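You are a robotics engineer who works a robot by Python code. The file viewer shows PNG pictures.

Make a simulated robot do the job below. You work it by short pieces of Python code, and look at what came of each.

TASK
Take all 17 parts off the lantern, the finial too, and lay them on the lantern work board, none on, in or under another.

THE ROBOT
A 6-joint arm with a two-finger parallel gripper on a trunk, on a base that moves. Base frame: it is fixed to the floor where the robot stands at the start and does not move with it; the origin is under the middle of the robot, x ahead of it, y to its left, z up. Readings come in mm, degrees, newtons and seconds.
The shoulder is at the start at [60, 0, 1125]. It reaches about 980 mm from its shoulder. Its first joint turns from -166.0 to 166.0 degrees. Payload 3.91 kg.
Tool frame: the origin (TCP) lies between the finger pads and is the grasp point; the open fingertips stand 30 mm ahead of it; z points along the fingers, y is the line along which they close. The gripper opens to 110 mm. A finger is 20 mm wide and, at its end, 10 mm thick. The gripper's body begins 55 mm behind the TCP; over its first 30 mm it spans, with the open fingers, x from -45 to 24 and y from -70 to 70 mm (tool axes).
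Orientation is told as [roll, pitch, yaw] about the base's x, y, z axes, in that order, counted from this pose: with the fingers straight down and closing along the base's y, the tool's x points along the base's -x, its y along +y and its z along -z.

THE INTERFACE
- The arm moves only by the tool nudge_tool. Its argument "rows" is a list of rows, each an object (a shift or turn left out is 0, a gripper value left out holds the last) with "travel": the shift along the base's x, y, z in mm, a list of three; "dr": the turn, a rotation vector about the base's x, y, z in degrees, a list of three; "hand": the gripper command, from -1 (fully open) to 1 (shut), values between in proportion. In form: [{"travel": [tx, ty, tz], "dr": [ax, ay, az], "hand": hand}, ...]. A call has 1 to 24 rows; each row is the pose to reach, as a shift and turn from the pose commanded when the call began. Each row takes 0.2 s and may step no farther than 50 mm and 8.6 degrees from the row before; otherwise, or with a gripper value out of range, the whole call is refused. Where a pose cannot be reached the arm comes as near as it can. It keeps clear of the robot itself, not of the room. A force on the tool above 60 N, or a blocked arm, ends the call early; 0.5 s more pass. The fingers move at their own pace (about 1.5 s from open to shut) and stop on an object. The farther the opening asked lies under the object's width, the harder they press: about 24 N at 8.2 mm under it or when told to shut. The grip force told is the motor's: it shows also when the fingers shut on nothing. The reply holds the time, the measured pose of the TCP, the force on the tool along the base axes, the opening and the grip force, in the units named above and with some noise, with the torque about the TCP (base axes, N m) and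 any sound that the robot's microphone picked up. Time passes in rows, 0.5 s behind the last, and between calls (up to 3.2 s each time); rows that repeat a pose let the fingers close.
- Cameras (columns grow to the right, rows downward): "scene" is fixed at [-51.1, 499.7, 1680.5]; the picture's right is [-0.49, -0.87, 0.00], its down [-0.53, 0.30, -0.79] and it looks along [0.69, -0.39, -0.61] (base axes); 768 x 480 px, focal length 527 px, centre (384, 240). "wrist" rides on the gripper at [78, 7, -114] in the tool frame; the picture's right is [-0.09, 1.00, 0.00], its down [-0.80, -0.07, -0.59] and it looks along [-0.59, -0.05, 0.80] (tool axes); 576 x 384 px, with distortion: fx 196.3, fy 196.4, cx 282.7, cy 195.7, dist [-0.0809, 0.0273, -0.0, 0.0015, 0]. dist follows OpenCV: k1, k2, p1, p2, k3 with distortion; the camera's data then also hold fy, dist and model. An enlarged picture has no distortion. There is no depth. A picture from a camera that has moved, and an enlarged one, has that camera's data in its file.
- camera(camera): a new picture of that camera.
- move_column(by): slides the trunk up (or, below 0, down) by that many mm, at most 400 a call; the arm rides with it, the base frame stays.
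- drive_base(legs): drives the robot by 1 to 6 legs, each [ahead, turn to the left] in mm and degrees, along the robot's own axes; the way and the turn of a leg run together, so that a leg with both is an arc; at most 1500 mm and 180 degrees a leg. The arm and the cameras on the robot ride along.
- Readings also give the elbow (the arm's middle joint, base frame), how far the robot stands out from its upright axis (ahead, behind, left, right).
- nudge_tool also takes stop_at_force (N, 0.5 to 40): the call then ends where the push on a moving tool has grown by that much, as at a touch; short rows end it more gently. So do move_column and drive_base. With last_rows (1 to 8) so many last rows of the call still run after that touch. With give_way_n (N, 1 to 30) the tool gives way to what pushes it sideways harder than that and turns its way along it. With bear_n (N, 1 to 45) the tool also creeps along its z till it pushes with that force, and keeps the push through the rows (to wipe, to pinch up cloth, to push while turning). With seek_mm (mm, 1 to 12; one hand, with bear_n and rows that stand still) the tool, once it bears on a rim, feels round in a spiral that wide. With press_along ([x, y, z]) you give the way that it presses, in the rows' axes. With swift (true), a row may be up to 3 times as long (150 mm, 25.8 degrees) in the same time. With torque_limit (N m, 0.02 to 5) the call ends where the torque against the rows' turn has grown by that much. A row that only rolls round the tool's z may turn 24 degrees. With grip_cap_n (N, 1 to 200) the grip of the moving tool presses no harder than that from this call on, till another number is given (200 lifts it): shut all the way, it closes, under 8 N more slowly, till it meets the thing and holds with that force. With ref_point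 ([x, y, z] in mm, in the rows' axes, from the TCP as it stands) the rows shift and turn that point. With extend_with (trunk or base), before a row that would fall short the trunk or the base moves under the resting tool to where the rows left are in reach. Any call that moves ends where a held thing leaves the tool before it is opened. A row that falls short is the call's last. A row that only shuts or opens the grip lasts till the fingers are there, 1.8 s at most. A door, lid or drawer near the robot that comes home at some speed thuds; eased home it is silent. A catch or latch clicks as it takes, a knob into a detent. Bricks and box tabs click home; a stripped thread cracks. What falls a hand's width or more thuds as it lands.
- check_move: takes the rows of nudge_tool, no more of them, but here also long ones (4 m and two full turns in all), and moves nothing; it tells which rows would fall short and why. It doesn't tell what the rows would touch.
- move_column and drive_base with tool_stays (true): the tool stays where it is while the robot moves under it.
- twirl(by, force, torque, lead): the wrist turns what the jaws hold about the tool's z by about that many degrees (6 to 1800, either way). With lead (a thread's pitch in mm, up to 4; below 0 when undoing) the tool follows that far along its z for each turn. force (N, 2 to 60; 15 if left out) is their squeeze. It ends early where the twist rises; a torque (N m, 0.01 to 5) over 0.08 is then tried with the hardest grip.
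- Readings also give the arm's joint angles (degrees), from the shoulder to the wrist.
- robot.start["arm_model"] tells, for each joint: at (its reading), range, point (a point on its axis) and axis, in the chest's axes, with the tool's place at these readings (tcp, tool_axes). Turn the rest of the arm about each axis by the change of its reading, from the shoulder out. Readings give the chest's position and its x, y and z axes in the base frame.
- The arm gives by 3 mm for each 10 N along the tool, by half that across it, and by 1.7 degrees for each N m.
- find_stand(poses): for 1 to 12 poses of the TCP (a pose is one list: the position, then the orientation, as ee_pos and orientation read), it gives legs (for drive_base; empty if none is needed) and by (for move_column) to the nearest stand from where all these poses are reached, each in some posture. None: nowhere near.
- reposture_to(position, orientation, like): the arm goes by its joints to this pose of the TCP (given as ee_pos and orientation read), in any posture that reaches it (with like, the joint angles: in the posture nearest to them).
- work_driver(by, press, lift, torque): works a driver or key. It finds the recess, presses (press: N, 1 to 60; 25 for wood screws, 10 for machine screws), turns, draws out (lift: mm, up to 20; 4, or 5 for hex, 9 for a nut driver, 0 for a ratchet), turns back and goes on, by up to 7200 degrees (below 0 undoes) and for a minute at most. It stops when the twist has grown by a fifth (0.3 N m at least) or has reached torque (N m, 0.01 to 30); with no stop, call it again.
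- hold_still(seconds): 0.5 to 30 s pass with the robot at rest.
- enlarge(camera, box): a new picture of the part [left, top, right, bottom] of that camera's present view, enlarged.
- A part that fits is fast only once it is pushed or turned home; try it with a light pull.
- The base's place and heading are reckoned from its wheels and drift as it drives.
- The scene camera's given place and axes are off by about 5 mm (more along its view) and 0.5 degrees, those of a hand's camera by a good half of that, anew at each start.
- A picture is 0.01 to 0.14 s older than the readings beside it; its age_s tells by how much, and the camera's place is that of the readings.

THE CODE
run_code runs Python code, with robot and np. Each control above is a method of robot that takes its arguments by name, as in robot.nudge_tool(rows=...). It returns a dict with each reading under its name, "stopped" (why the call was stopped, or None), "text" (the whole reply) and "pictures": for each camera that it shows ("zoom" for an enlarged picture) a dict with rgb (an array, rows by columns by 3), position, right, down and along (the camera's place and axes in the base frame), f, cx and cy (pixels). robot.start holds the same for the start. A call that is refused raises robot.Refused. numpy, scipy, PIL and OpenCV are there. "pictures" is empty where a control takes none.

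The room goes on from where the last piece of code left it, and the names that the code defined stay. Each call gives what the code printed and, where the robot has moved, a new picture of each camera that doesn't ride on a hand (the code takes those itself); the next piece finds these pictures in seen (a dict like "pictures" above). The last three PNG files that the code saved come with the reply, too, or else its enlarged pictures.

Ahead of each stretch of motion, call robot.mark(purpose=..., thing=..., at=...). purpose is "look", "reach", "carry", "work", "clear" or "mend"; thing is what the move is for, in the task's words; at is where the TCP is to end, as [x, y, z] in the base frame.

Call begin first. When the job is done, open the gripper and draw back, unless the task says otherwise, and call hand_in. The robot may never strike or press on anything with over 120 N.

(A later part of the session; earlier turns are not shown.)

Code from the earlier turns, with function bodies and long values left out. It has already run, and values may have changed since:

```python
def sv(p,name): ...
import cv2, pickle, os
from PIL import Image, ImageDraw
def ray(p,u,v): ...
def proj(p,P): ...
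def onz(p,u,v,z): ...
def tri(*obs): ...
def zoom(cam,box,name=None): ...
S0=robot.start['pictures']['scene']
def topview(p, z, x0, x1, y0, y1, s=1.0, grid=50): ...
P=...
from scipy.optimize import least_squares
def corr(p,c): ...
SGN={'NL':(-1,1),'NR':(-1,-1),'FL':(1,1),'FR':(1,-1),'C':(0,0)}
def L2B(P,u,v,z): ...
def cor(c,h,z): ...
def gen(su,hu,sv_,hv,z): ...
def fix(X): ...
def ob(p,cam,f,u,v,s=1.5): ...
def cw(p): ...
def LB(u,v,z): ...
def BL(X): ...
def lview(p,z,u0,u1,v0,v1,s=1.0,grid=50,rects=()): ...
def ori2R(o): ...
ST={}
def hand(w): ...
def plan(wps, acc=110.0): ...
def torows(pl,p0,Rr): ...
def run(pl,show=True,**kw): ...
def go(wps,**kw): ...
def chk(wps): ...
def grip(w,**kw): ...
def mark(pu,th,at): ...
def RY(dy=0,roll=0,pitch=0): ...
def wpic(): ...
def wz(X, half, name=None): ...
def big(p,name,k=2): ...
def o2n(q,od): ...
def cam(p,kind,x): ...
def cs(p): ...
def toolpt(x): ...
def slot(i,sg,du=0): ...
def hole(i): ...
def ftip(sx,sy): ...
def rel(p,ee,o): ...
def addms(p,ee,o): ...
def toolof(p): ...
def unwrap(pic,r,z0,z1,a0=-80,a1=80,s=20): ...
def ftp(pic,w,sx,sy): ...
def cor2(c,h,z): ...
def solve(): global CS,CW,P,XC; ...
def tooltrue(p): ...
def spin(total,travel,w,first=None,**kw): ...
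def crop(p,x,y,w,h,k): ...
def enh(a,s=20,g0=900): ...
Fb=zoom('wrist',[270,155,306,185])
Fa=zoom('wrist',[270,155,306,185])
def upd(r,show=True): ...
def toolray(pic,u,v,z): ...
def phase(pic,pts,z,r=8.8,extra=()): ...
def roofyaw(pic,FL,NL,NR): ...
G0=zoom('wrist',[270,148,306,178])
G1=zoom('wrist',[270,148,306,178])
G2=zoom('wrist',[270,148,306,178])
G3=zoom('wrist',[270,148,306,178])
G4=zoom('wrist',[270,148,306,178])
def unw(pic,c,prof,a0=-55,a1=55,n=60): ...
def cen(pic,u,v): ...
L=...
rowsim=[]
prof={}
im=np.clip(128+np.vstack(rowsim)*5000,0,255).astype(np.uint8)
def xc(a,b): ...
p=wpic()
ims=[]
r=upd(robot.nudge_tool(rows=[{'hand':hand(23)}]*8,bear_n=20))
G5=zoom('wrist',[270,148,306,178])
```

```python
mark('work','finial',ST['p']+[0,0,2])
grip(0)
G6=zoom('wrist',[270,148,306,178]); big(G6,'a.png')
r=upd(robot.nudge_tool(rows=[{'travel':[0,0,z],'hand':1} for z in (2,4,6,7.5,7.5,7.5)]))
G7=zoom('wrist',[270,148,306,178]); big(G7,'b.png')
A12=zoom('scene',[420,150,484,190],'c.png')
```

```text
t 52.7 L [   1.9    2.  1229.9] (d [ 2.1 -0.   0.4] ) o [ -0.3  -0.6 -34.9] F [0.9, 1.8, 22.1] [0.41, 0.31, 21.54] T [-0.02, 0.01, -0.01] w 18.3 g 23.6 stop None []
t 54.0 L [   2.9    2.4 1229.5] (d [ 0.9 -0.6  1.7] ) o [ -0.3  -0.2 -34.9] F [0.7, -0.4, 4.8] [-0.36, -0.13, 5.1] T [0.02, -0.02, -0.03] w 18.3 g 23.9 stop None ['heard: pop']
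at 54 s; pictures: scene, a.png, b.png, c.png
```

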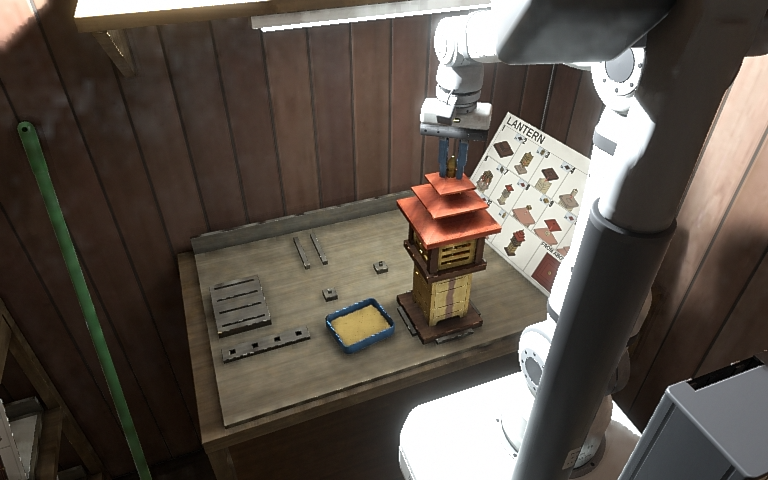

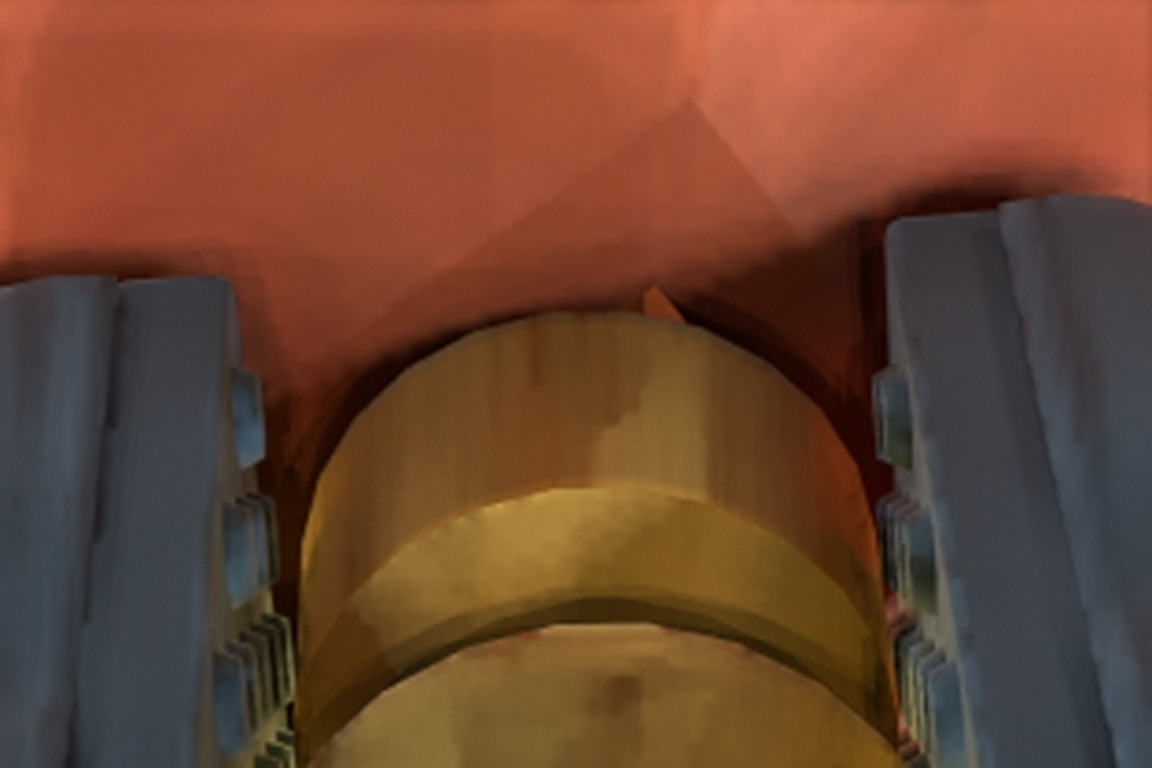

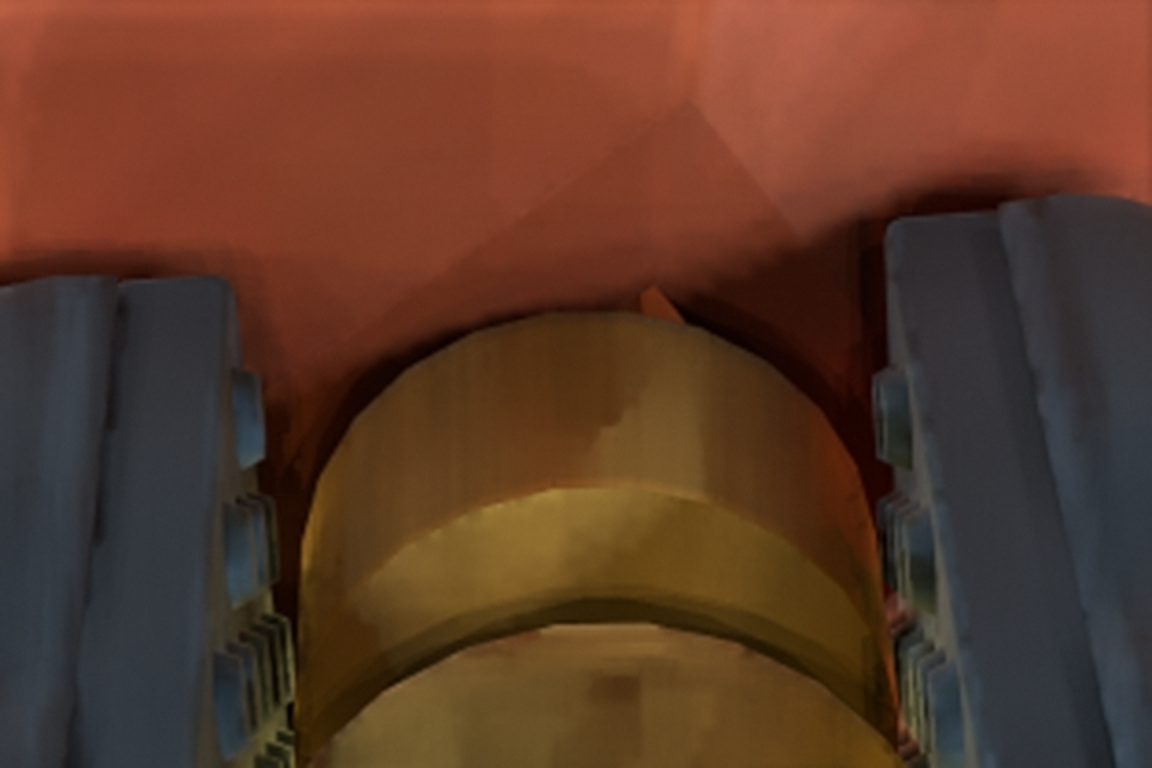

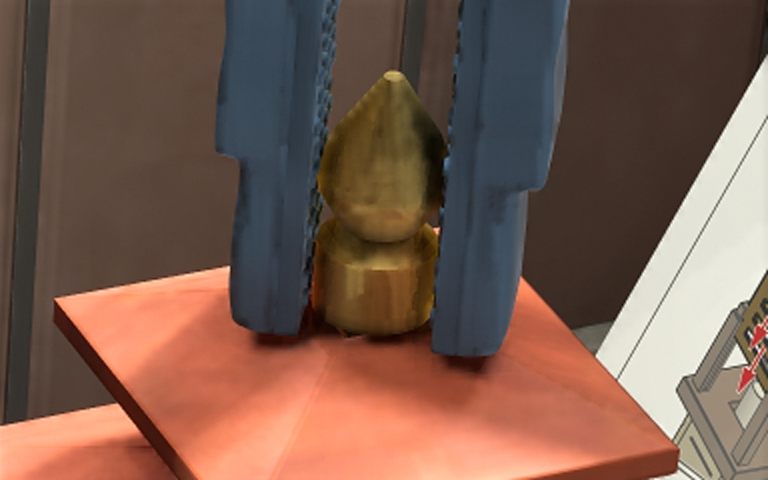

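```python
mark('work','finial',ST['p']+[0,0,5])
r=upd(robot.nudge_tool(rows=[{'travel':[0,0,z],'hand':1} for z in (2.5,5,7,7,7)]))
A13=zoom('scene',[420,150,484,190],'c.png')
```

```text
t 55.1 L [   1.5    1.9 1235.1] (d [ 2.2 -0.   0.7] ) o [ -0.5  -0.2 -35. ] F [-0.1, 0.4, 0.3] [-0.23, -0.09, -0.05] T [0.0, -0.01, 0.0] w 18.3 g 24.3 stop None []
at 55 s; pictures: scene, c.png
```

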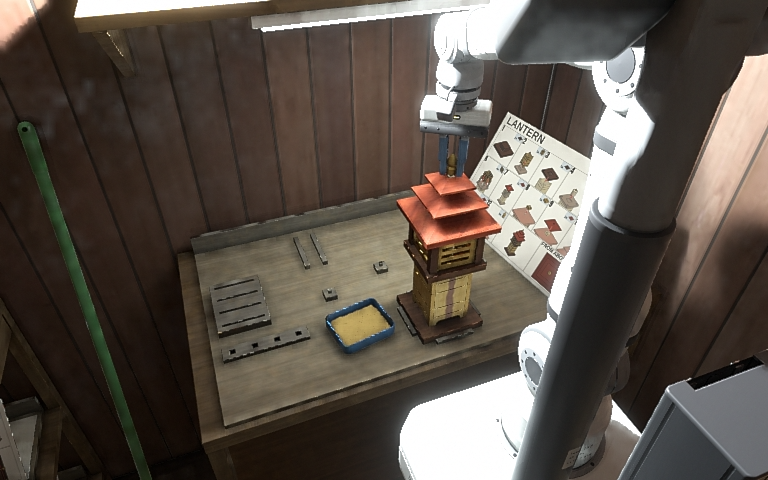

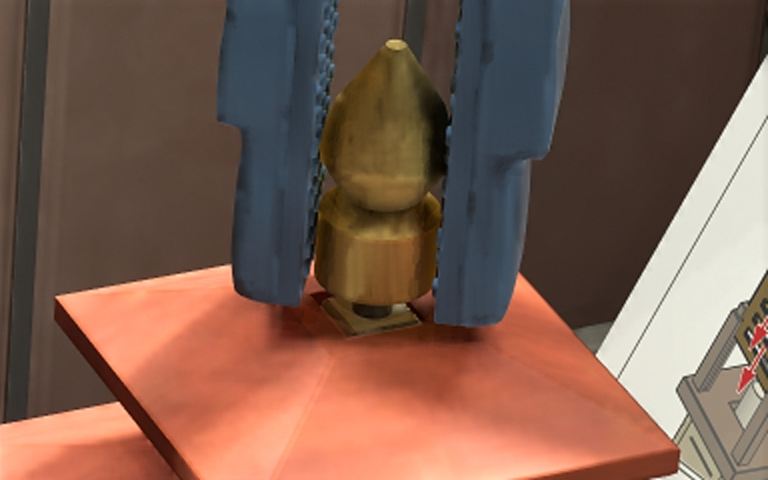

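```python
c=BL(ST['p'])
mark('carry','finial',LB(110,285,889))
go([dict(p=LB(c[0],c[1],1272),v=90,r=15),dict(p=LB(45,160,1265),r=90),dict(p=LB(110,285,1000),R=RY(),r=60),dict(p=LB(110,285,901))])
H0=wz([LB(100,330,875),LB(255,455,875),LB(30,270,868),LB(30,455,868),LB(255,330,875)],8); big(H0,'a.png')
r=go([dict(p=LB(110,285,882),v=25)],stop_at_force=3)
zoom('scene',[250,270,340,340],'b.png');
```

```text
16 rows
t 58.8 L [110.6 281.4 902.5] (d [ 1.3 -2.   0.5] ) o [ 0.4  0.1 -0. ] F [-0.1, -0.6, -0.3]  T [0.01, 0.03, 0.01] w 18.3 g 23.5 stop None []
5 rows
t 60.6 L [109.6 288.3 882.4] (d [ 1.4 -0.1 -0.3] ) o [0.3 0.1 0.1] F [0.0, 0.6, 1.6]  T [-0.01, 0.0, 0.0] w 18.3 g 23.8 stop stopped in row 5: the force on the tool changed by as much as was asked; the commanded pose now lies on the row's line, as far along as the tool got []
at 61 s; pictures: scene, a.png, b.png
```

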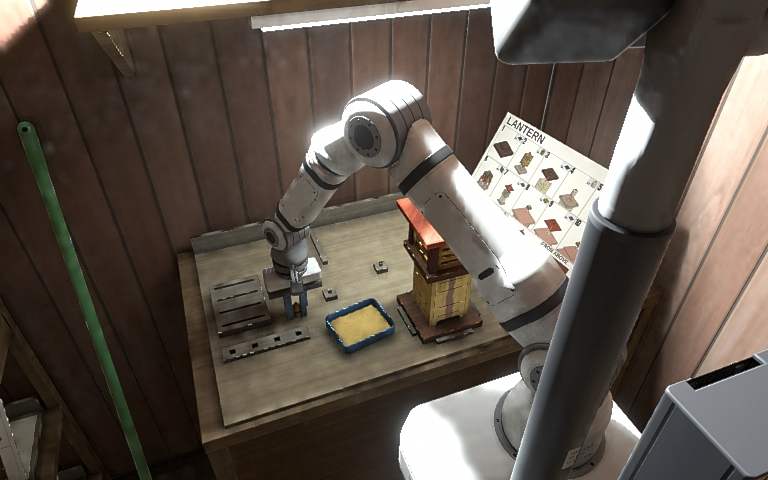

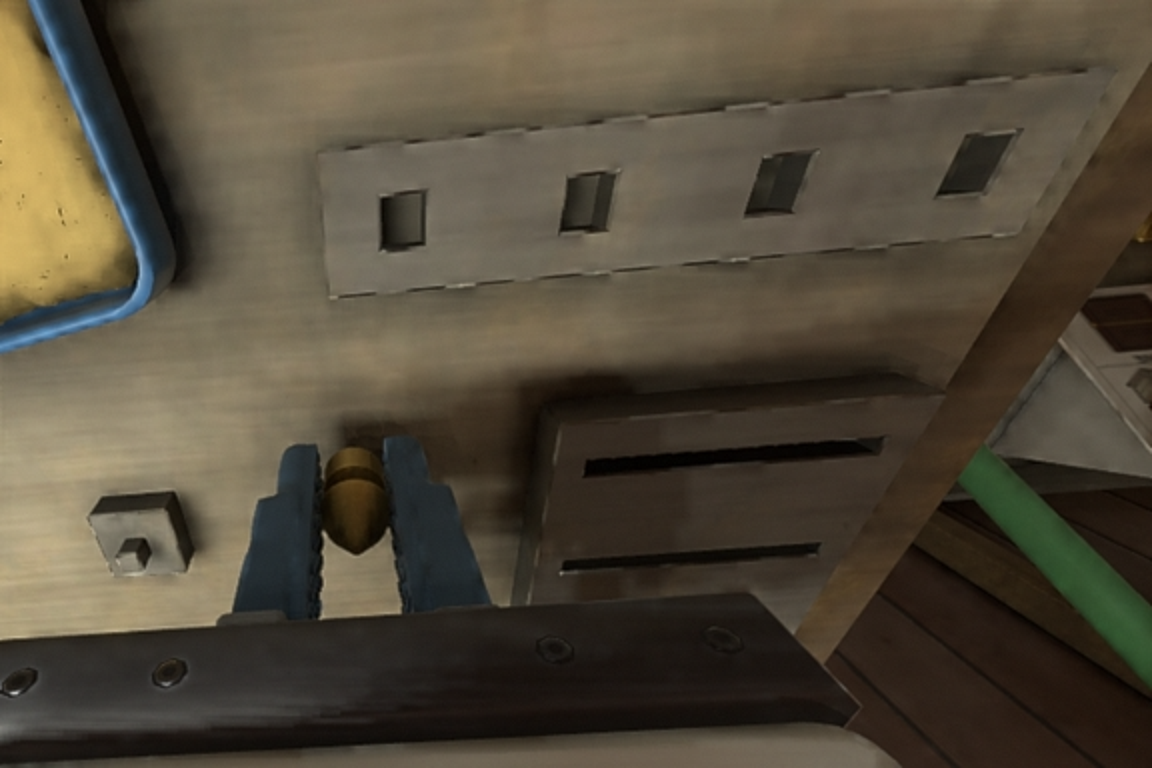

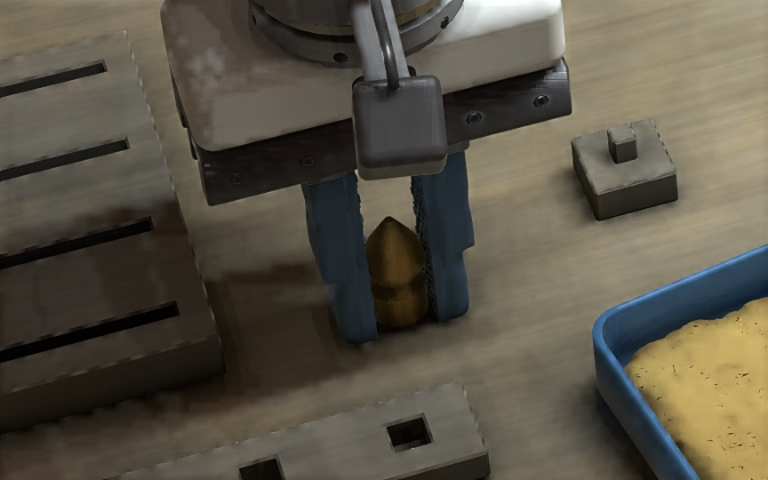

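```python
H1=zoom('wrist',[280,60,520,220]); big(H1,'a.png')
for i in range(4): print(proj(cw(H1),[slot(i,1)(P),slot(i,-1)(P),hole(i)(P)]).ravel()*2)
SF=zoom('scene',[265,285,329,325],'b.png')
print(proj(cs(SF),[toolpt([sx*10,sy*(ST['w']/2+P['fg']),30]) for sx in (1,-1) for sy in (1,-1)]))
```

```text
[1037.7  553.7  445.3  596.1   74.5  117. ]
[904.3 745.4 400.5 777.2 454.3  80.7]
[805.2 887.7 367.1 912.7 848.1  43. ]
[ 728.8  997.5  341.1 1017.7 1256.6    4. ]
[[326.9 421.1]
 [435.1 391.5]
 [299.9 345.4]
 [406.9 316.6]]
at 61 s; pictures: a.png, b.png
```

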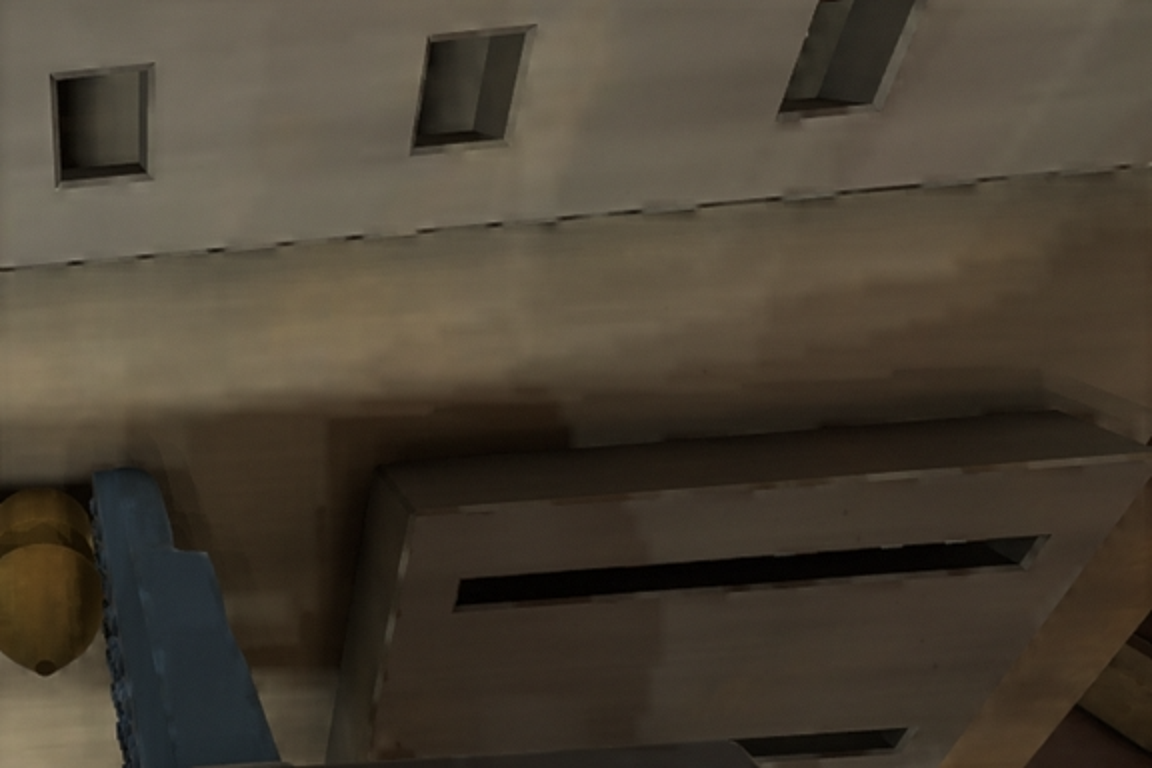

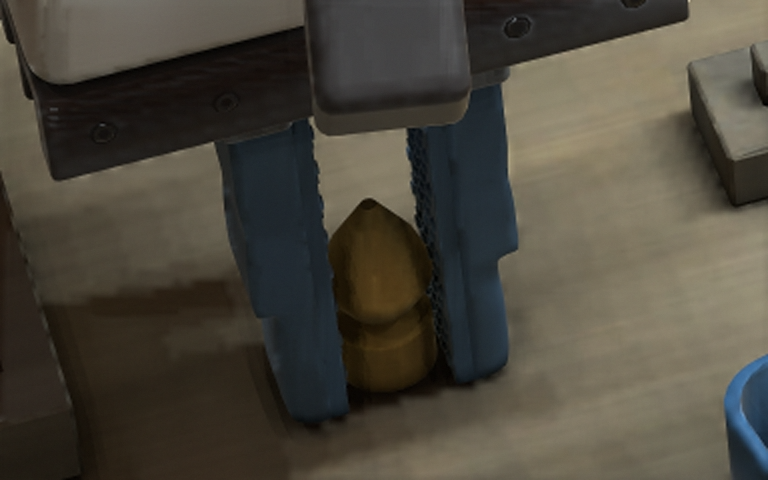

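```python
def locate(pic,pts,z): return [BL(onz(cw(pic),u/2,v/2,z)) for u,v in pts]
for z in (866.3,861):
    print('H0 holes',locate(H0,[(402,220),(589,202),(782,183),(979,163)],z))
    print('H1 holes',locate(H1,[(103,125),(473,90)],z))
for z in (873,868):
    print('H0 slots',locate(H0,[(585,469),(883,445),(561,567),(819,550)],z))
    print('H1 slots',locate(H1,[(456,594),(1038,550)],z))
print(BL(tooltrue(H0)[0]),BL(tooltrue(H1)[0]))
print(ST['r']['text'])
```

```text
H0 holes [array([ 46.7, 298.9, 866.3]), array([ 46.9, 342.7, 866.3]), array([ 47. , 386.5, 866.3]), array([ 47. , 429.8, 866.3])]
H1 holes [array([ 47.3, 300.1, 866.3]), array([ 47.4, 343.7, 866.3])]
H0 holes [array([ 47.1, 299.5, 861. ]), array([ 47.4, 344.9, 861. ]), array([ 47.5, 390.4, 861. ]), array([ 47.5, 435.2, 861. ])]
H1 holes [array([ 47.9, 300.5, 861. ]), array([ 48., 346., 861.])]
H0 slots [array([115.1, 352.6, 873. ]), array([115. , 438.9, 873. ]), array([153.6, 352. , 873. ]), array([154.2, 438.6, 873. ])]
H1 slots [array([115. , 353.1, 873. ]), array([114.8, 440. , 873. ])]
H0 slots [array([118.1, 355.1, 868. ]), array([117.9, 444.6, 868. ]), array([158. , 354.5, 868. ]), array([158.6, 444.3, 868. ])]
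H1 slots [array([118.5, 355.8, 868. ]), array([118.3, 446.5, 868. ])]
[109.8 282.3 902.2] [108.9 288.3 882.6]
time: 60.6
ee_pos: [734.9, 270.3, 882.3]
orientation: [0.3, 0.1, -7.5]
wrist_force: [0.0, 0.6, 1.6]
ft_torque: [-0.01, 0.0, 0.0]
grip_width: 18.3
gripper_force: 23.8
joint angles: [-31.3, 46.7, 0.0, 99.1, 0.6, 34.2, 29.8]
elbow: [513.5, 176.7, 1372.8]
joints allow a turn about the tool's z of: [140.0, -200.0]
trunk travel left (down, up): [-550.0, 60.0]
robot x, y, heading: [160.8, 61.6, -8.7]
stands out: [595.0, 260.0, 347.0, 263.0]
chest position: [162.3, 62.0, 1124.3]
chest axes: [[0.9886, -0.1505, -0.0001], [0.1505, 0.9886, 0.0], [0.0001, 0.0, 1.0]]
stopped in row 5: the force on the tool changed by as much as was asked; the commanded pose now lies on the row's line, as far along as the tool got
at 61 s; pictures: none, as the robot has not moved
```

```python
ZB=853.
ST['c']=None
def base():
    return (ST['p'],ST['R']) if ST['c'] is None else ST['c']
_plan=plan
def plan(wps,**k):
    p,R=ST['p'],ST['R'];ST['p'],ST['R']=base()
    try: return _plan(wps,**k)
    finally: ST['p'],ST['R']=p,R
def run(pl,show=True,**kw):
    p0,Rr=base()
    while pl:
        n=len(pl) if len(pl)<=24 else min(24,len(pl)-4)
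        ch,pl=pl[:n],pl[n:]
        r=upd(robot.nudge_tool(rows=torows(ch,p0,Rr),**kw),show and (not pl))
        ST['cmdw']=ch[-1][2];p0,Rr=ch[-1][0],ch[-1][1];ST['c']=(p0,Rr)
        if r['stopped']:
            ST['c']=None
            if pl or not show: upd(r)
            break
    return r
def go(wps,open_to=None,**kw):
    pre=[]
    if open_to is not None: pre=[(*base(),open_to)];ST['cmdw']=open_to
    pl=pre+plan(wps);print(len(pl),'rows');return run(pl,**kw)
def chk(wps):
    pl=plan(wps);k=max(1,int(np.ceil(len(pl)/24)));pl=pl[::-1][::k][::-1]
    print(robot.check_move(rows=torows(pl,*base()))['text'])
c=BL(ST['p'])
mark('clear','finial',LB(c[0],c[1],935))
go([dict(p=LB(c[0],c[1],935),v=200)],open_to=34)
mark('reach','top roof',LB(0,0,1208))
go([dict(p=LB(c[0]-10,c[1]-15,1050),r=70),dict(p=LB(30,130,1285),w=75,r=80),dict(p=LB(1,1,1285),R=RY(-2),w=86,r=25),dict(p=LB(1,1,1255))])
def sq(h,z): return [LB(su*h,sv_*h,z) for su in(-1,1) for sv_ in (-1,1)]
V=wz(sq(73,1120)+sq(45,1225),4); big(V,'a.png')
print(proj(cw(V),sq(P['r3'],P['r3t']))*2)
```

```text
5 rows
t 62.4 L [109.1 287.6 935.6] (d [ 1.7 -0.   1.2] ) o [0.3 0.  0.1] F [0.2, -0.2, 0.4]  T [-0.03, 0.01, -0.01] w 34.3 g 0.0 stop None []
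14 rows
t 65.8 L [  -1.1    0.  1255.7] (d [ 0.7 -1.5  1.1] ) o [-0.2  0.1 -1.8] F [0.1, 0.6, -0.2]  T [0.02, 0.01, 0.03] w 88.5 g 0.1 stop None []
[[416.8 333.4]
 [763.8 290.7]
 [482.7 618. ]
 [761.4 590.7]]
at 66 s; pictures: scene, a.png
```

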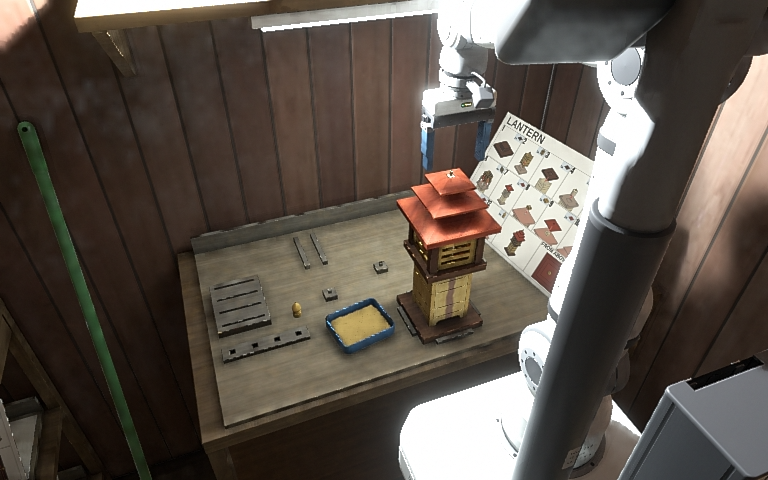

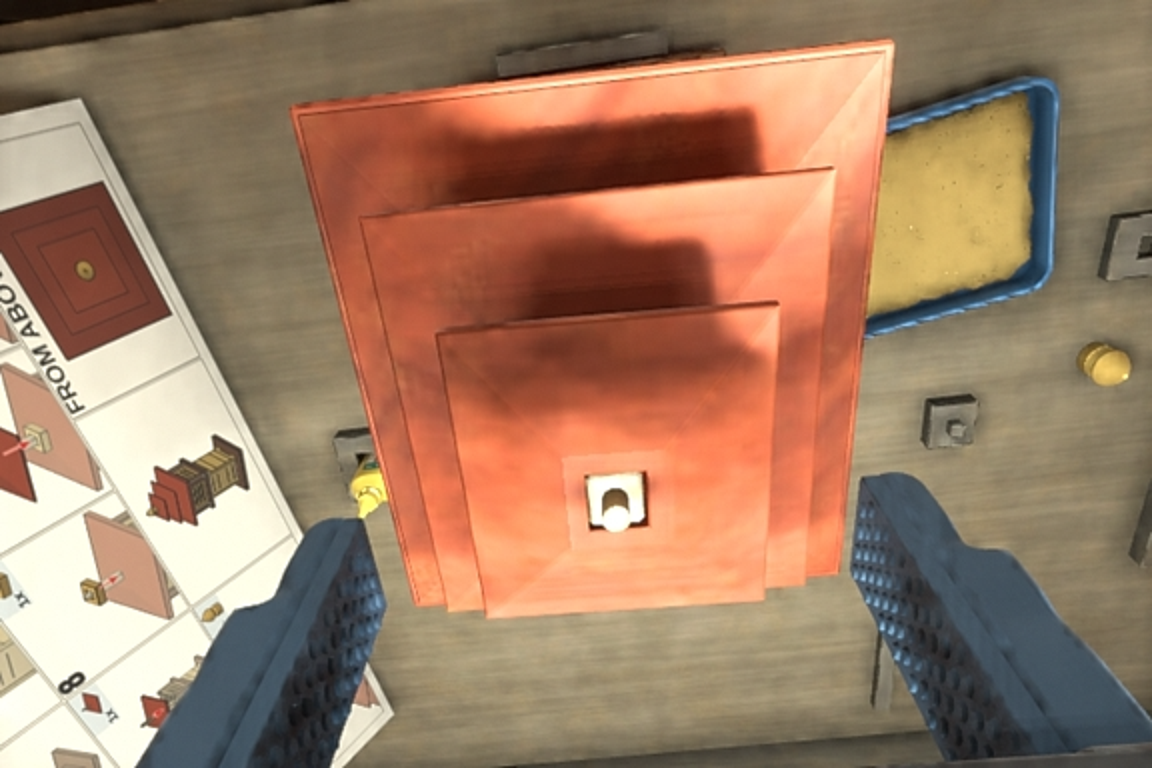

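```python
def fitsq(pic,pts,h,z0,fixz=False):
    c=cw(pic)
    def X(x,k):
        a=np.radians(x[3]);u,v=SGN[k][0]*h,SGN[k][1]*h
        return LB(x[0]+u*np.cos(a)-v*np.sin(a),x[1]+u*np.sin(a)+v*np.cos(a),x[2])
    s=least_squares(lambda x:np.r_[np.concatenate([proj(c,X(x,k))[0]*2-uv for k,uv in pts.items()]),(x[2]-z0)*(20 if fixz else 0.1)],[0,0,z0,0])
    q,R=tooltrue(pic);t=BL(q)
    print('centre',s.x[:3],'yaw %.1f'%s.x[3],'res %.1f'%np.abs(s.fun[:-1]).max(),'tool',t,'rel',s.x[:3]-t)
    return s.x[:3]-t,s.x[3]
def Ldir(d): return LB(*d)-LB(0,0,0)
d3,y3=fitsq(V,{'NR':(437,335),'NL':(779,302),'FR':(486,618),'FL':(765,601)},P['r3'],P['r3t'])
d2,y2=fitsq(V,{'NR':(360,218),'NL':(834,168),'FR':(447,611),'FL':(806,585)},P['r2'],P['r2t'])
d1,y1=fitsq(V,{'NR':(290,106),'NL':(894,40),'FR':(415,606),'FL':(839,574)},P['r1'],P['r1t'])
print(BL(base()[0]))
```

```text
centre [   1.9    2.2 1188.8] yaw -2.0 res 2.3 tool [  -1.6    0.7 1255.2] rel [  3.5   1.5 -66.3]
centre [   1.7    1.7 1156.1] yaw -1.5 res 1.5 tool [  -1.6    0.7 1255.2] rel [  3.3   1.  -99.1]
centre [   1.7    1.7 1118.8] yaw -1.6 res 0.7 tool [  -1.6    0.7 1255.2] rel [   3.3    1.  -136.4]
[   1.    1. 1255.]
at 66 s; pictures: none, as the robot has not moved
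```

```python
mark('reach','top roof',LB(2.2,1.6,1213.3))
go([dict(p=LB(2.2,1.6,1213.3),R=RY(-2),w=80,v=110)])
grip(0)
V=wz(sq(40,1190),10); big(V,'a.png'); zoom('scene',[405,140,505,215],'b.png');
```

```text
3 rows
t 67.6 L [   1.9    1.2 1213.7] (d [ 0.4 -0.5 -0.2] ) o [-0.3  0.1 -1.9] F [-0.1, -0.3, -0.1]  T [-0.01, 0.0, -0.02] w 79.7 g 0.1 stop None []
t 68.6 L [   2.     1.1 1213.6] (d [ 0.4 -0.5 -0.3] ) o [-0.3  0.2 -1.8] F [-0.9, -0.4, -0.1] [-0.09, -0.48, 0.56] T [-0.06, 0.04, 0.01] w 69.2 g 24.1 stop None []
at 69 s; pictures: scene, a.png, b.png
```

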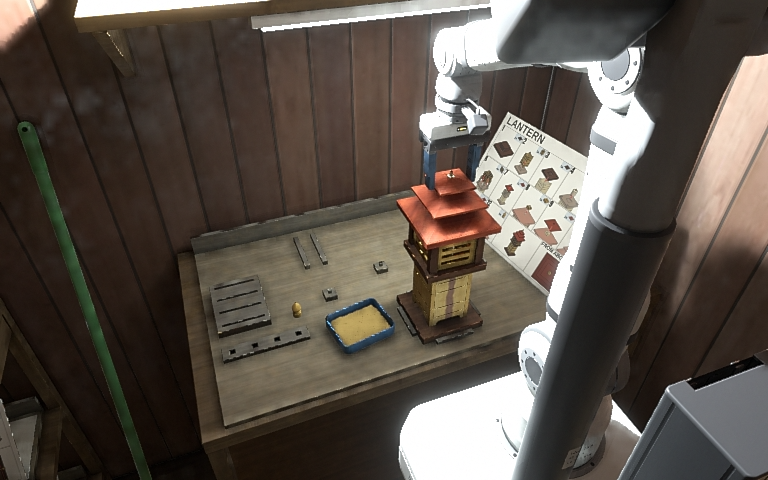

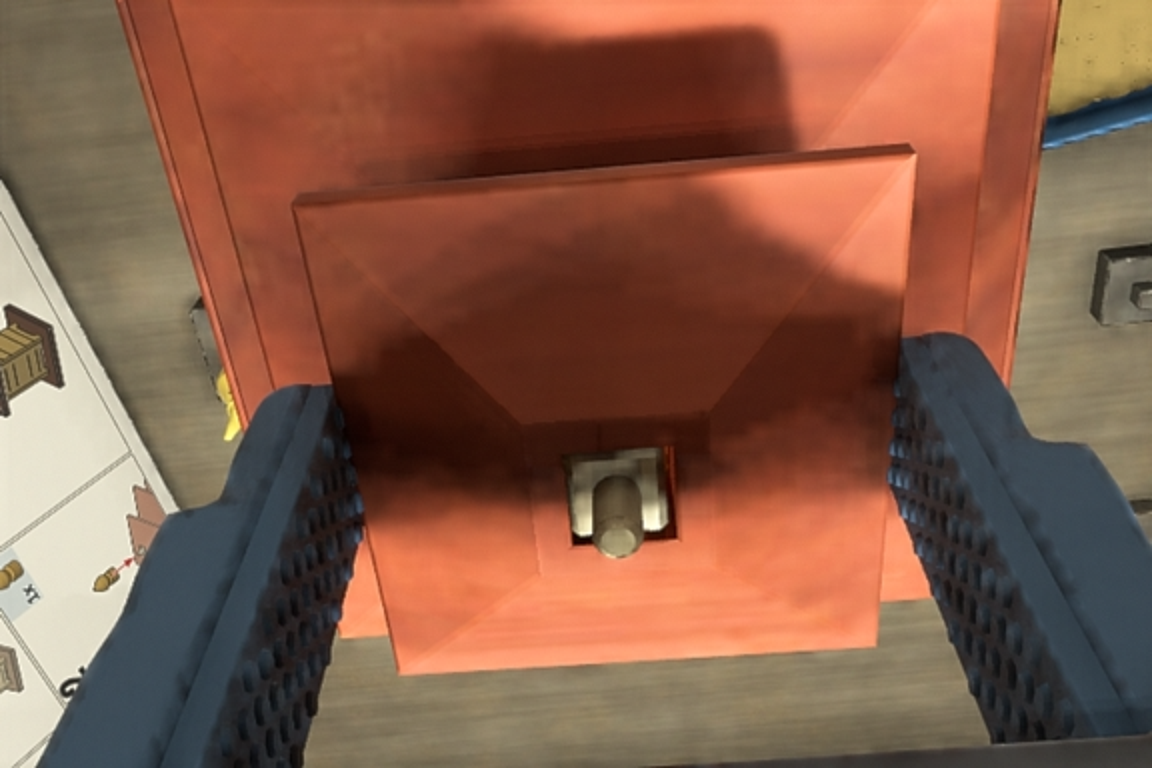

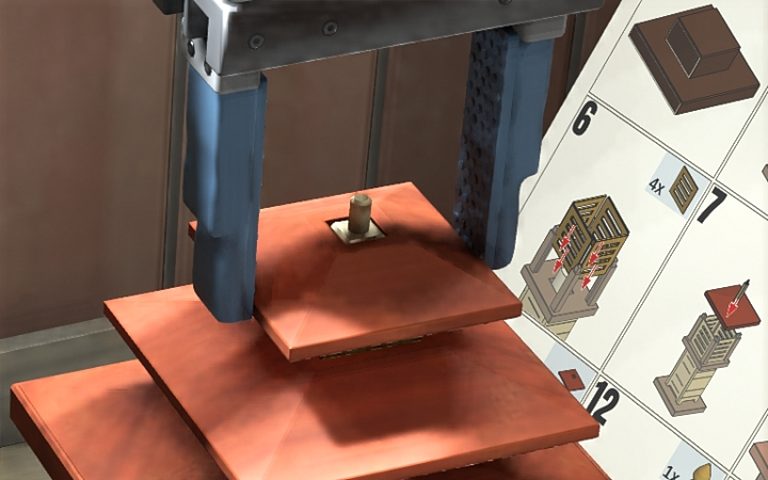

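```python
def setdown(z_touch,extra=5,f=3,v=25):
    c=BL(base()[0]);return go([dict(p=LB(c[0],c[1],z_touch-extra),v=v)],stop_at_force=f)
c=BL(base()[0])
mark('carry','top roof',LB(205,285,883))
r=go([dict(p=LB(c[0],c[1],1262),v=70,r=14),dict(p=LB(90,170,1255),r=90),dict(p=LB(205,285,1000),R=RY(),r=60),dict(p=LB(205,285,893))])
assert not r['stopped'] and r['grip_width']>60
setdown(882.5)
H2=zoom('wrist',[200,20,520,230]); big(H2,'a.png')
zoom('scene',[240,230,340,330],'b.png');
```

```text
18 rows
t 70.6 L [  38.8   77.1 1256.2] (d [ 1.6 -2.  -0.3] ) o [-0.5  0.1 -1.9] F [-0.3, 0.2, -0.6]  T [-0.01, 0.03, 0.01] w 69.2 g 23.6 stop stopped in row 8: the arm was blocked; the commanded pose is now the measured one []
Traceback (most recent call last):
  File "code52", line 6, in <module>
    assert not r['stopped'] and r['grip_width']>60
           ^^^^^^^^^^^^^^^^^^^^^^^^^^^^^^^^^^^^^^^
AssertionError
at 71 s; pictures: scene
```

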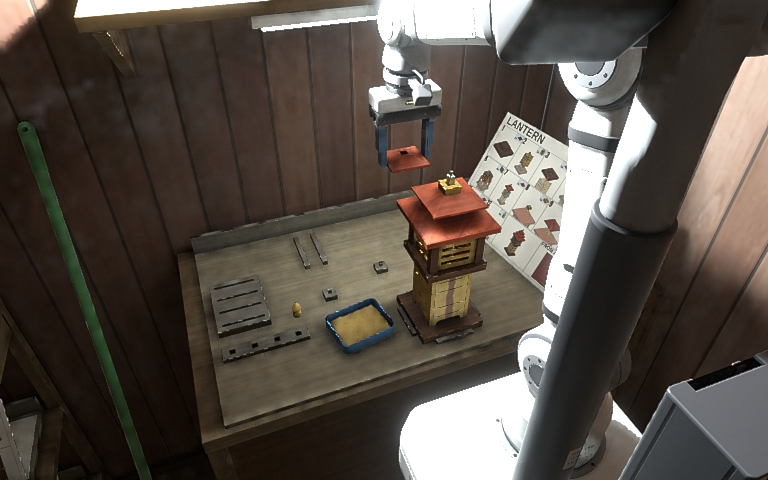

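```python
print(ST['r']['text'])
zoom('scene',[330,0,700,230],'a.png')
chk([dict(p=LB(90,170,1255),r=90),dict(p=LB(205,285,1000),R=RY(),r=60),dict(p=LB(205,285,893))])
big(wpic(),'b.png')
```

```text
time: 70.6
ee_pos: [636.8, 69.4, 1256.0]
orientation: [-0.5, 0.2, -9.5]
wrist_force: [-0.3, 0.2, -0.6]
ft_torque: [-0.01, 0.03, 0.01]
grip_width: 69.2
gripper_force: 23.6
joint angles: [-11.2, 1.9, 0.0, 103.6, -0.6, 74.8, 12.2]
elbow: [274.5, 56.9, 1522.5]
joints allow a turn about the tool's z of: [160.0, -180.0]
the wrist leant on something, up to 30 N
trunk travel left (down, up): [-550.0, 60.0]
robot x, y, heading: [160.8, 61.6, -8.7]
stands out: [515.0, 260.0, 263.0, 263.0]
chest position: [161.6, 61.8, 1124.3]
chest axes: [[0.9886, -0.1505, 0.0006], [0.1505, 0.9886, 0.0003], [-0.0006, -0.0002, 1.0]]
stops so far: 1
stopped in row 8: the arm was blocked; the commanded pose is now the measured one
every row is in reach
at 71 s; pictures: scene, a.png, b.png
```

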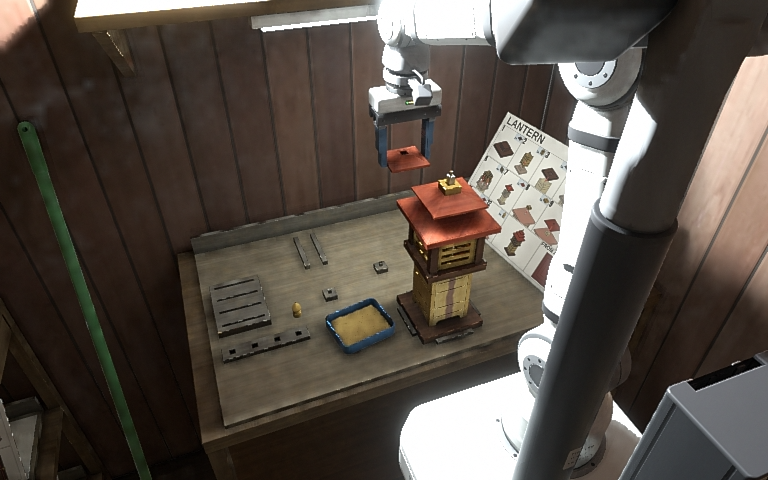

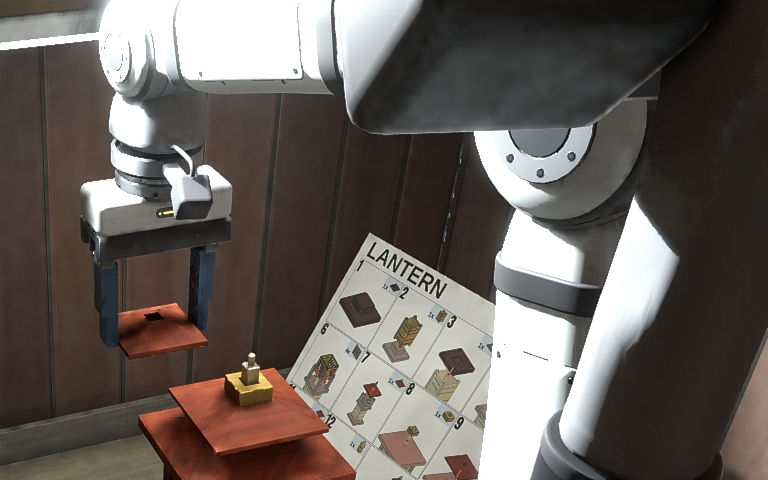

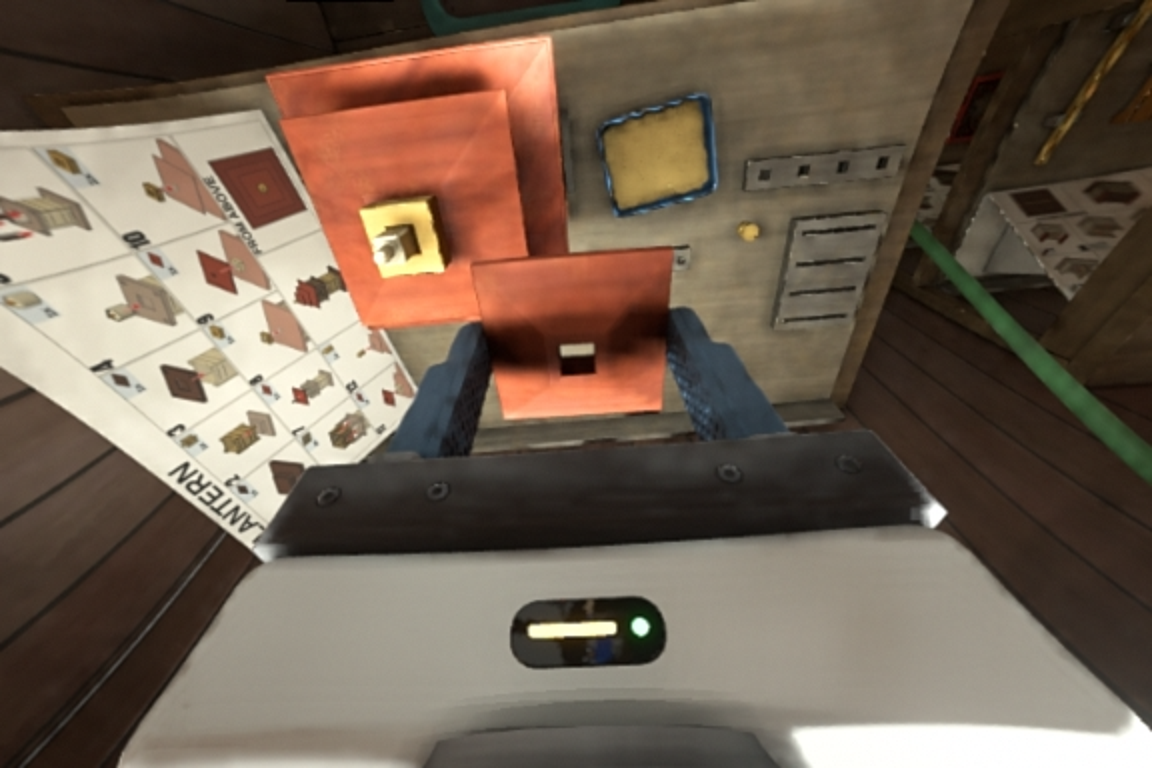

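```python
T1=zoom('scene',[60,0,300,90],'a.png'); T2=zoom('scene',[240,0,460,70],'b.png')
S0c=cs(S0)
for nm,(u,v) in {'lamp L end':(262,28),'lamp mid':(400,17),'lamp R':(548,1),'lamp back L':(252,18),'shelf L':(76,17),'shelf mid':(250,8),'bracket low':(130,77),'fence top L':(192,238)}.items():
    o,d=ray(S0c,u,v);ol=BL(o);dl=BL(o+d)-ol
    print(nm,[ (ol+dl*(uu-ol[0])/dl[0]).round(0).tolist() for uu in (60,100,150,200,300,420)])
```

```text
lamp L end [[60.0, 285.0, 1465.0], [100.0, 279.0, 1454.0], [150.0, 271.0, 1439.0], [200.0, 263.0, 1425.0], [300.0, 247.0, 1396.0], [420.0, 227.0, 1362.0]]
lamp mid [[60.0, 79.0, 1459.0], [100.0, 61.0, 1448.0], [150.0, 40.0, 1433.0], [200.0, 18.0, 1418.0], [300.0, -25.0, 1389.0], [420.0, -77.0, 1354.0]]
lamp R [[60.0, -185.0, 1459.0], [100.0, -217.0, 1447.0], [150.0, -256.0, 1432.0], [200.0, -295.0, 1418.0], [300.0, -373.0, 1388.0], [420.0, -466.0, 1353.0]]
lamp back L [[60.0, 296.0, 1479.0], [100.0, 291.0, 1469.0], [150.0, 283.0, 1455.0], [200.0, 276.0, 1442.0], [300.0, 262.0, 1415.0], [420.0, 244.0, 1383.0]]
shelf L [[60.0, 506.0, 1501.0], [100.0, 511.0, 1491.0], [150.0, 517.0, 1479.0], [200.0, 524.0, 1468.0], [300.0, 537.0, 1444.0], [420.0, 553.0, 1415.0]]
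shelf mid [[60.0, 297.0, 1492.0], [100.0, 291.0, 1482.0], [150.0, 284.0, 1470.0], [200.0, 277.0, 1457.0], [300.0, 263.0, 1432.0], [420.0, 245.0, 1402.0]]
bracket low [[60.0, 467.0, 1421.0], [100.0, 470.0, 1408.0], [150.0, 474.0, 1390.0], [200.0, 478.0, 1373.0], [300.0, 486.0, 1339.0], [420.0, 495.0, 1298.0]]
fence top L [[60.0, 446.0, 1145.0], [100.0, 449.0, 1117.0], [150.0, 451.0, 1082.0], [200.0, 454.0, 1046.0], [300.0, 459.0, 976.0], [420.0, 465.0, 891.0]]
at 71 s; pictures: a.png, b.png
```

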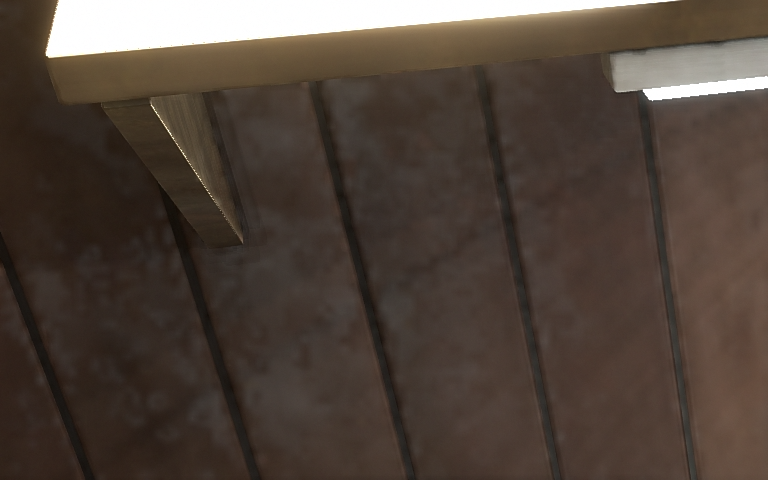

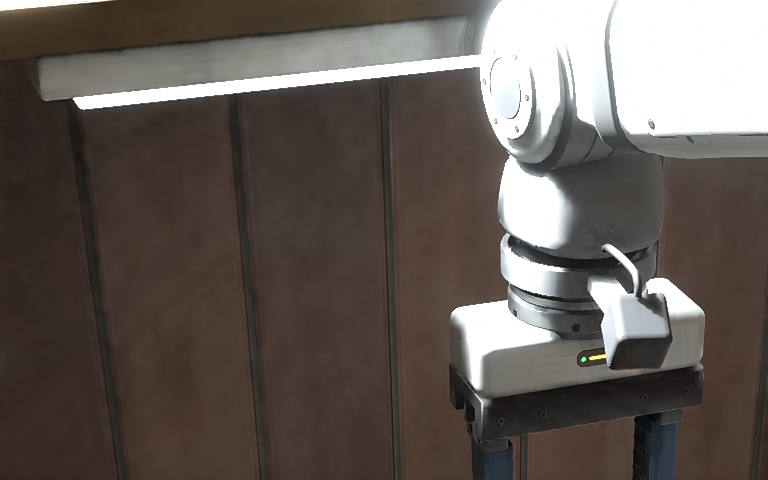

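```python
def headroom(pl):
    for p,R,w in pl:
        wr=BL(p-205*R.apply([0,0,1.]))
        assert not (wr[0]>22 and wr[2]+55>1432), ('shelf',BL(p))
_go=go
def go(wps,open_to=None,free=False,**kw):
    if not free: headroom(plan(wps))
    return _go(wps,open_to=open_to,**kw)
_upd=upd
def upd(r,show=True):
    _upd(r,show)
    for l in r['text'].split('\n'):
        if 'leant' in l or 'struck' in l: print('!!',l)
    return r
mark('carry','top roof',LB(205,285,883))
r=go([dict(p=LB(10,150,1245),r=50),dict(p=LB(40,240,1110),r=70),dict(p=LB(205,285,975),R=RY(),r=55),dict(p=LB(205,285,893))],free=True)
assert not r['stopped'] and r['grip_width']>60
setdown(882.5)
H2=zoom('wrist',[200,20,520,230]); big(H2,'a.png')
zoom('scene',[240,230,340,330],'b.png');
```

```text
14 rows
t 73.7 L [207.8 286.5 891.4] (d [ 2.  -2.   0.4] ) o [-0.1  0.  -0.5] F [-0.8, -0.5, 0.2]  T [-0.02, -0.01, -0.02] w 69.2 g 23.8 stop None []
!! the wrist leant on something, up to 5 N
4 rows
t 75.1 L [207.1 285.7 882.1] (d [ 1.1 -0.4 -0.5] ) o [-0.1  0.1 -0.4] F [0.3, -0.7, 0.0]  T [-0.02, 0.0, -0.02] w 69.2 g 24.2 stop stopped in row 4: the force on the tool changed by as much as was asked; the commanded pose now lies on the row's line, as far along as the tool got []
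at 75 s; pictures: scene, a.png, b.png
```

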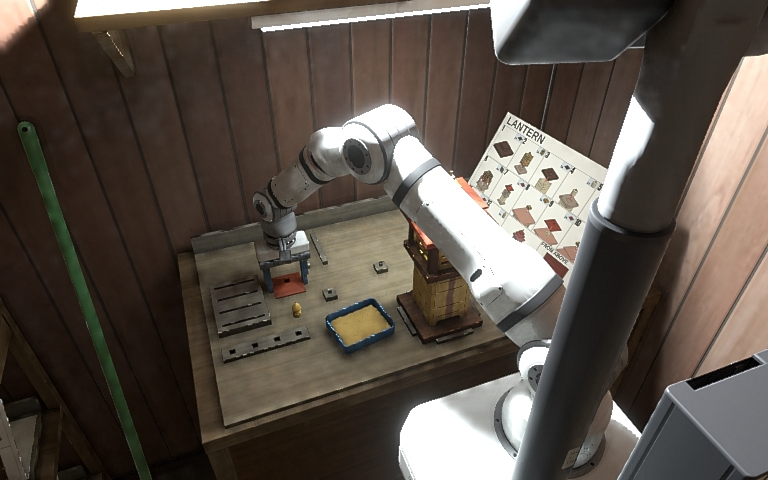

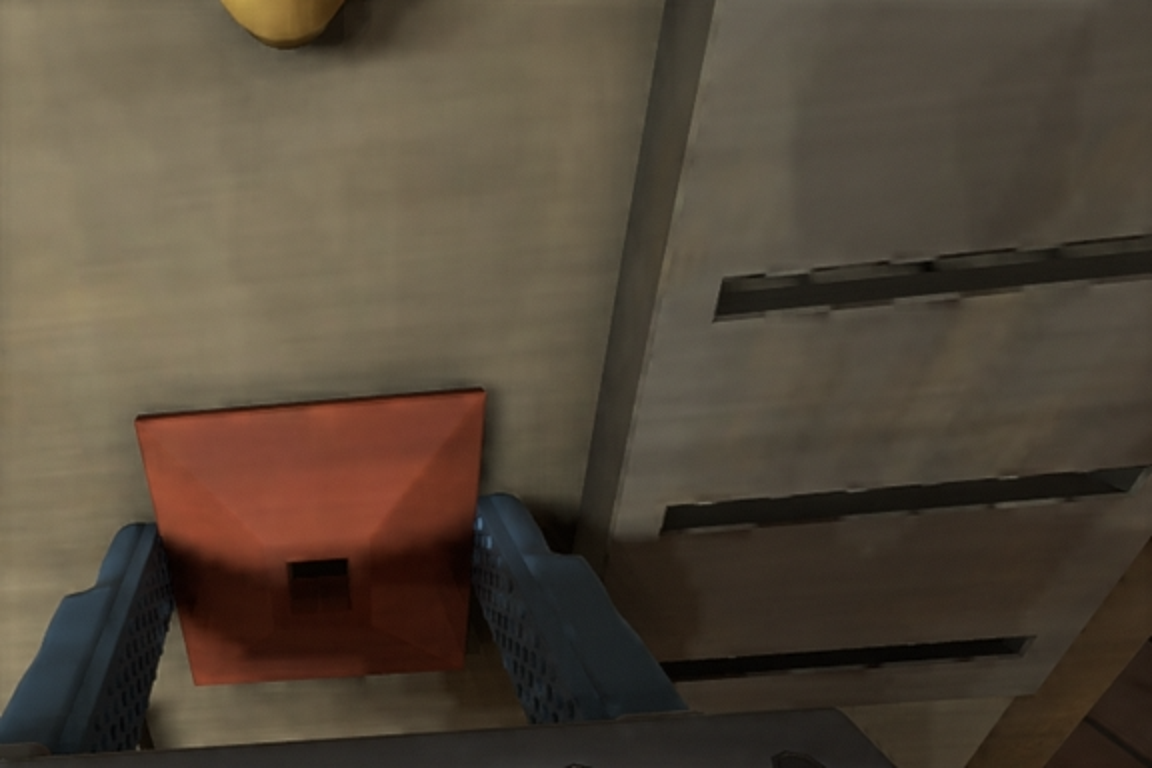

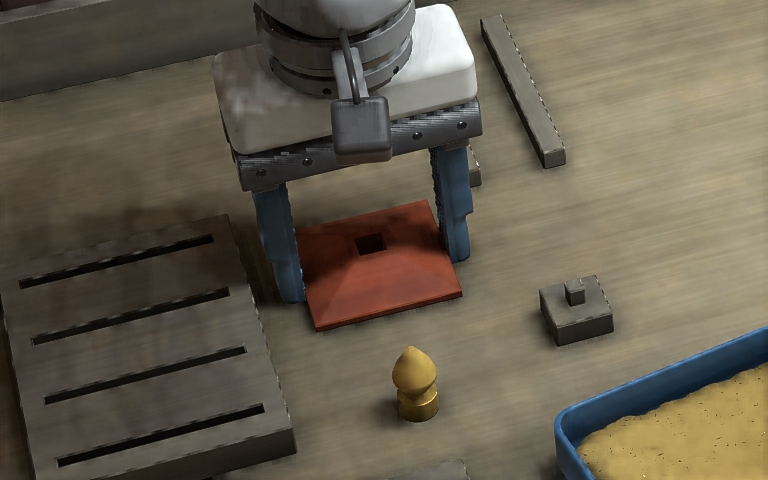

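```python
print('slots',locate(H2,[(718,299),(663,519),(1138,479),(1028,646)],868.5))
c=BL(ST['p'])
mark('clear','top roof',LB(c[0],c[1],925))
go([dict(p=LB(c[0],c[1],925),v=200)],open_to=80)
mark('reach','upper spacer',LB(2,1.6,1201))
go([dict(p=LB(c[0]-30,c[1]-5,990),r=50),dict(p=LB(10,210,1150),w=60,r=60),dict(p=LB(0,110,1268),w=50,r=60),dict(p=LB(2,1.6,1268),R=RY(-2),w=44,r=20),dict(p=LB(2,1.6,1246),v=120)])
V=wz(sq(53,1157)+sq(25,1215),4); big(V,'a.png'); SS=zoom('scene',[415,150,495,210],'b.png')
print(proj(cw(V),sq(P['r2'],P['r2t']))*2)
```

```text
slots [array([157.5, 354.8, 868.5]), array([197.3, 354.9, 868.5]), array([197.1, 443.5, 868.5]), array([237.5, 444.8, 868.5])]
4 rows
t 76.6 L [206.3 285.5 926.1] (d [ 1.8 -2.4  0.6] ) o [-0.2  0.1 -0.1] F [0.0, 0.0, -0.6]  T [0.0, -0.01, 0.01] w 79.8 g 0.1 stop None []
15 rows
t 80.1 L [   3.9    3.9 1247.9] (d [ 1.6 -0.5 -0.5] ) o [-0.1  0.3 -1.4] F [-0.4, -0.1, 0.0]  T [-0.03, 0.03, -0.01] w 43.7 g 0.0 stop None []
[[228.7 125.8]
 [926.5  36.7]
 [383.5 699.5]
 [899.2 651.2]]
at 80 s; pictures: scene, a.png, b.png
```

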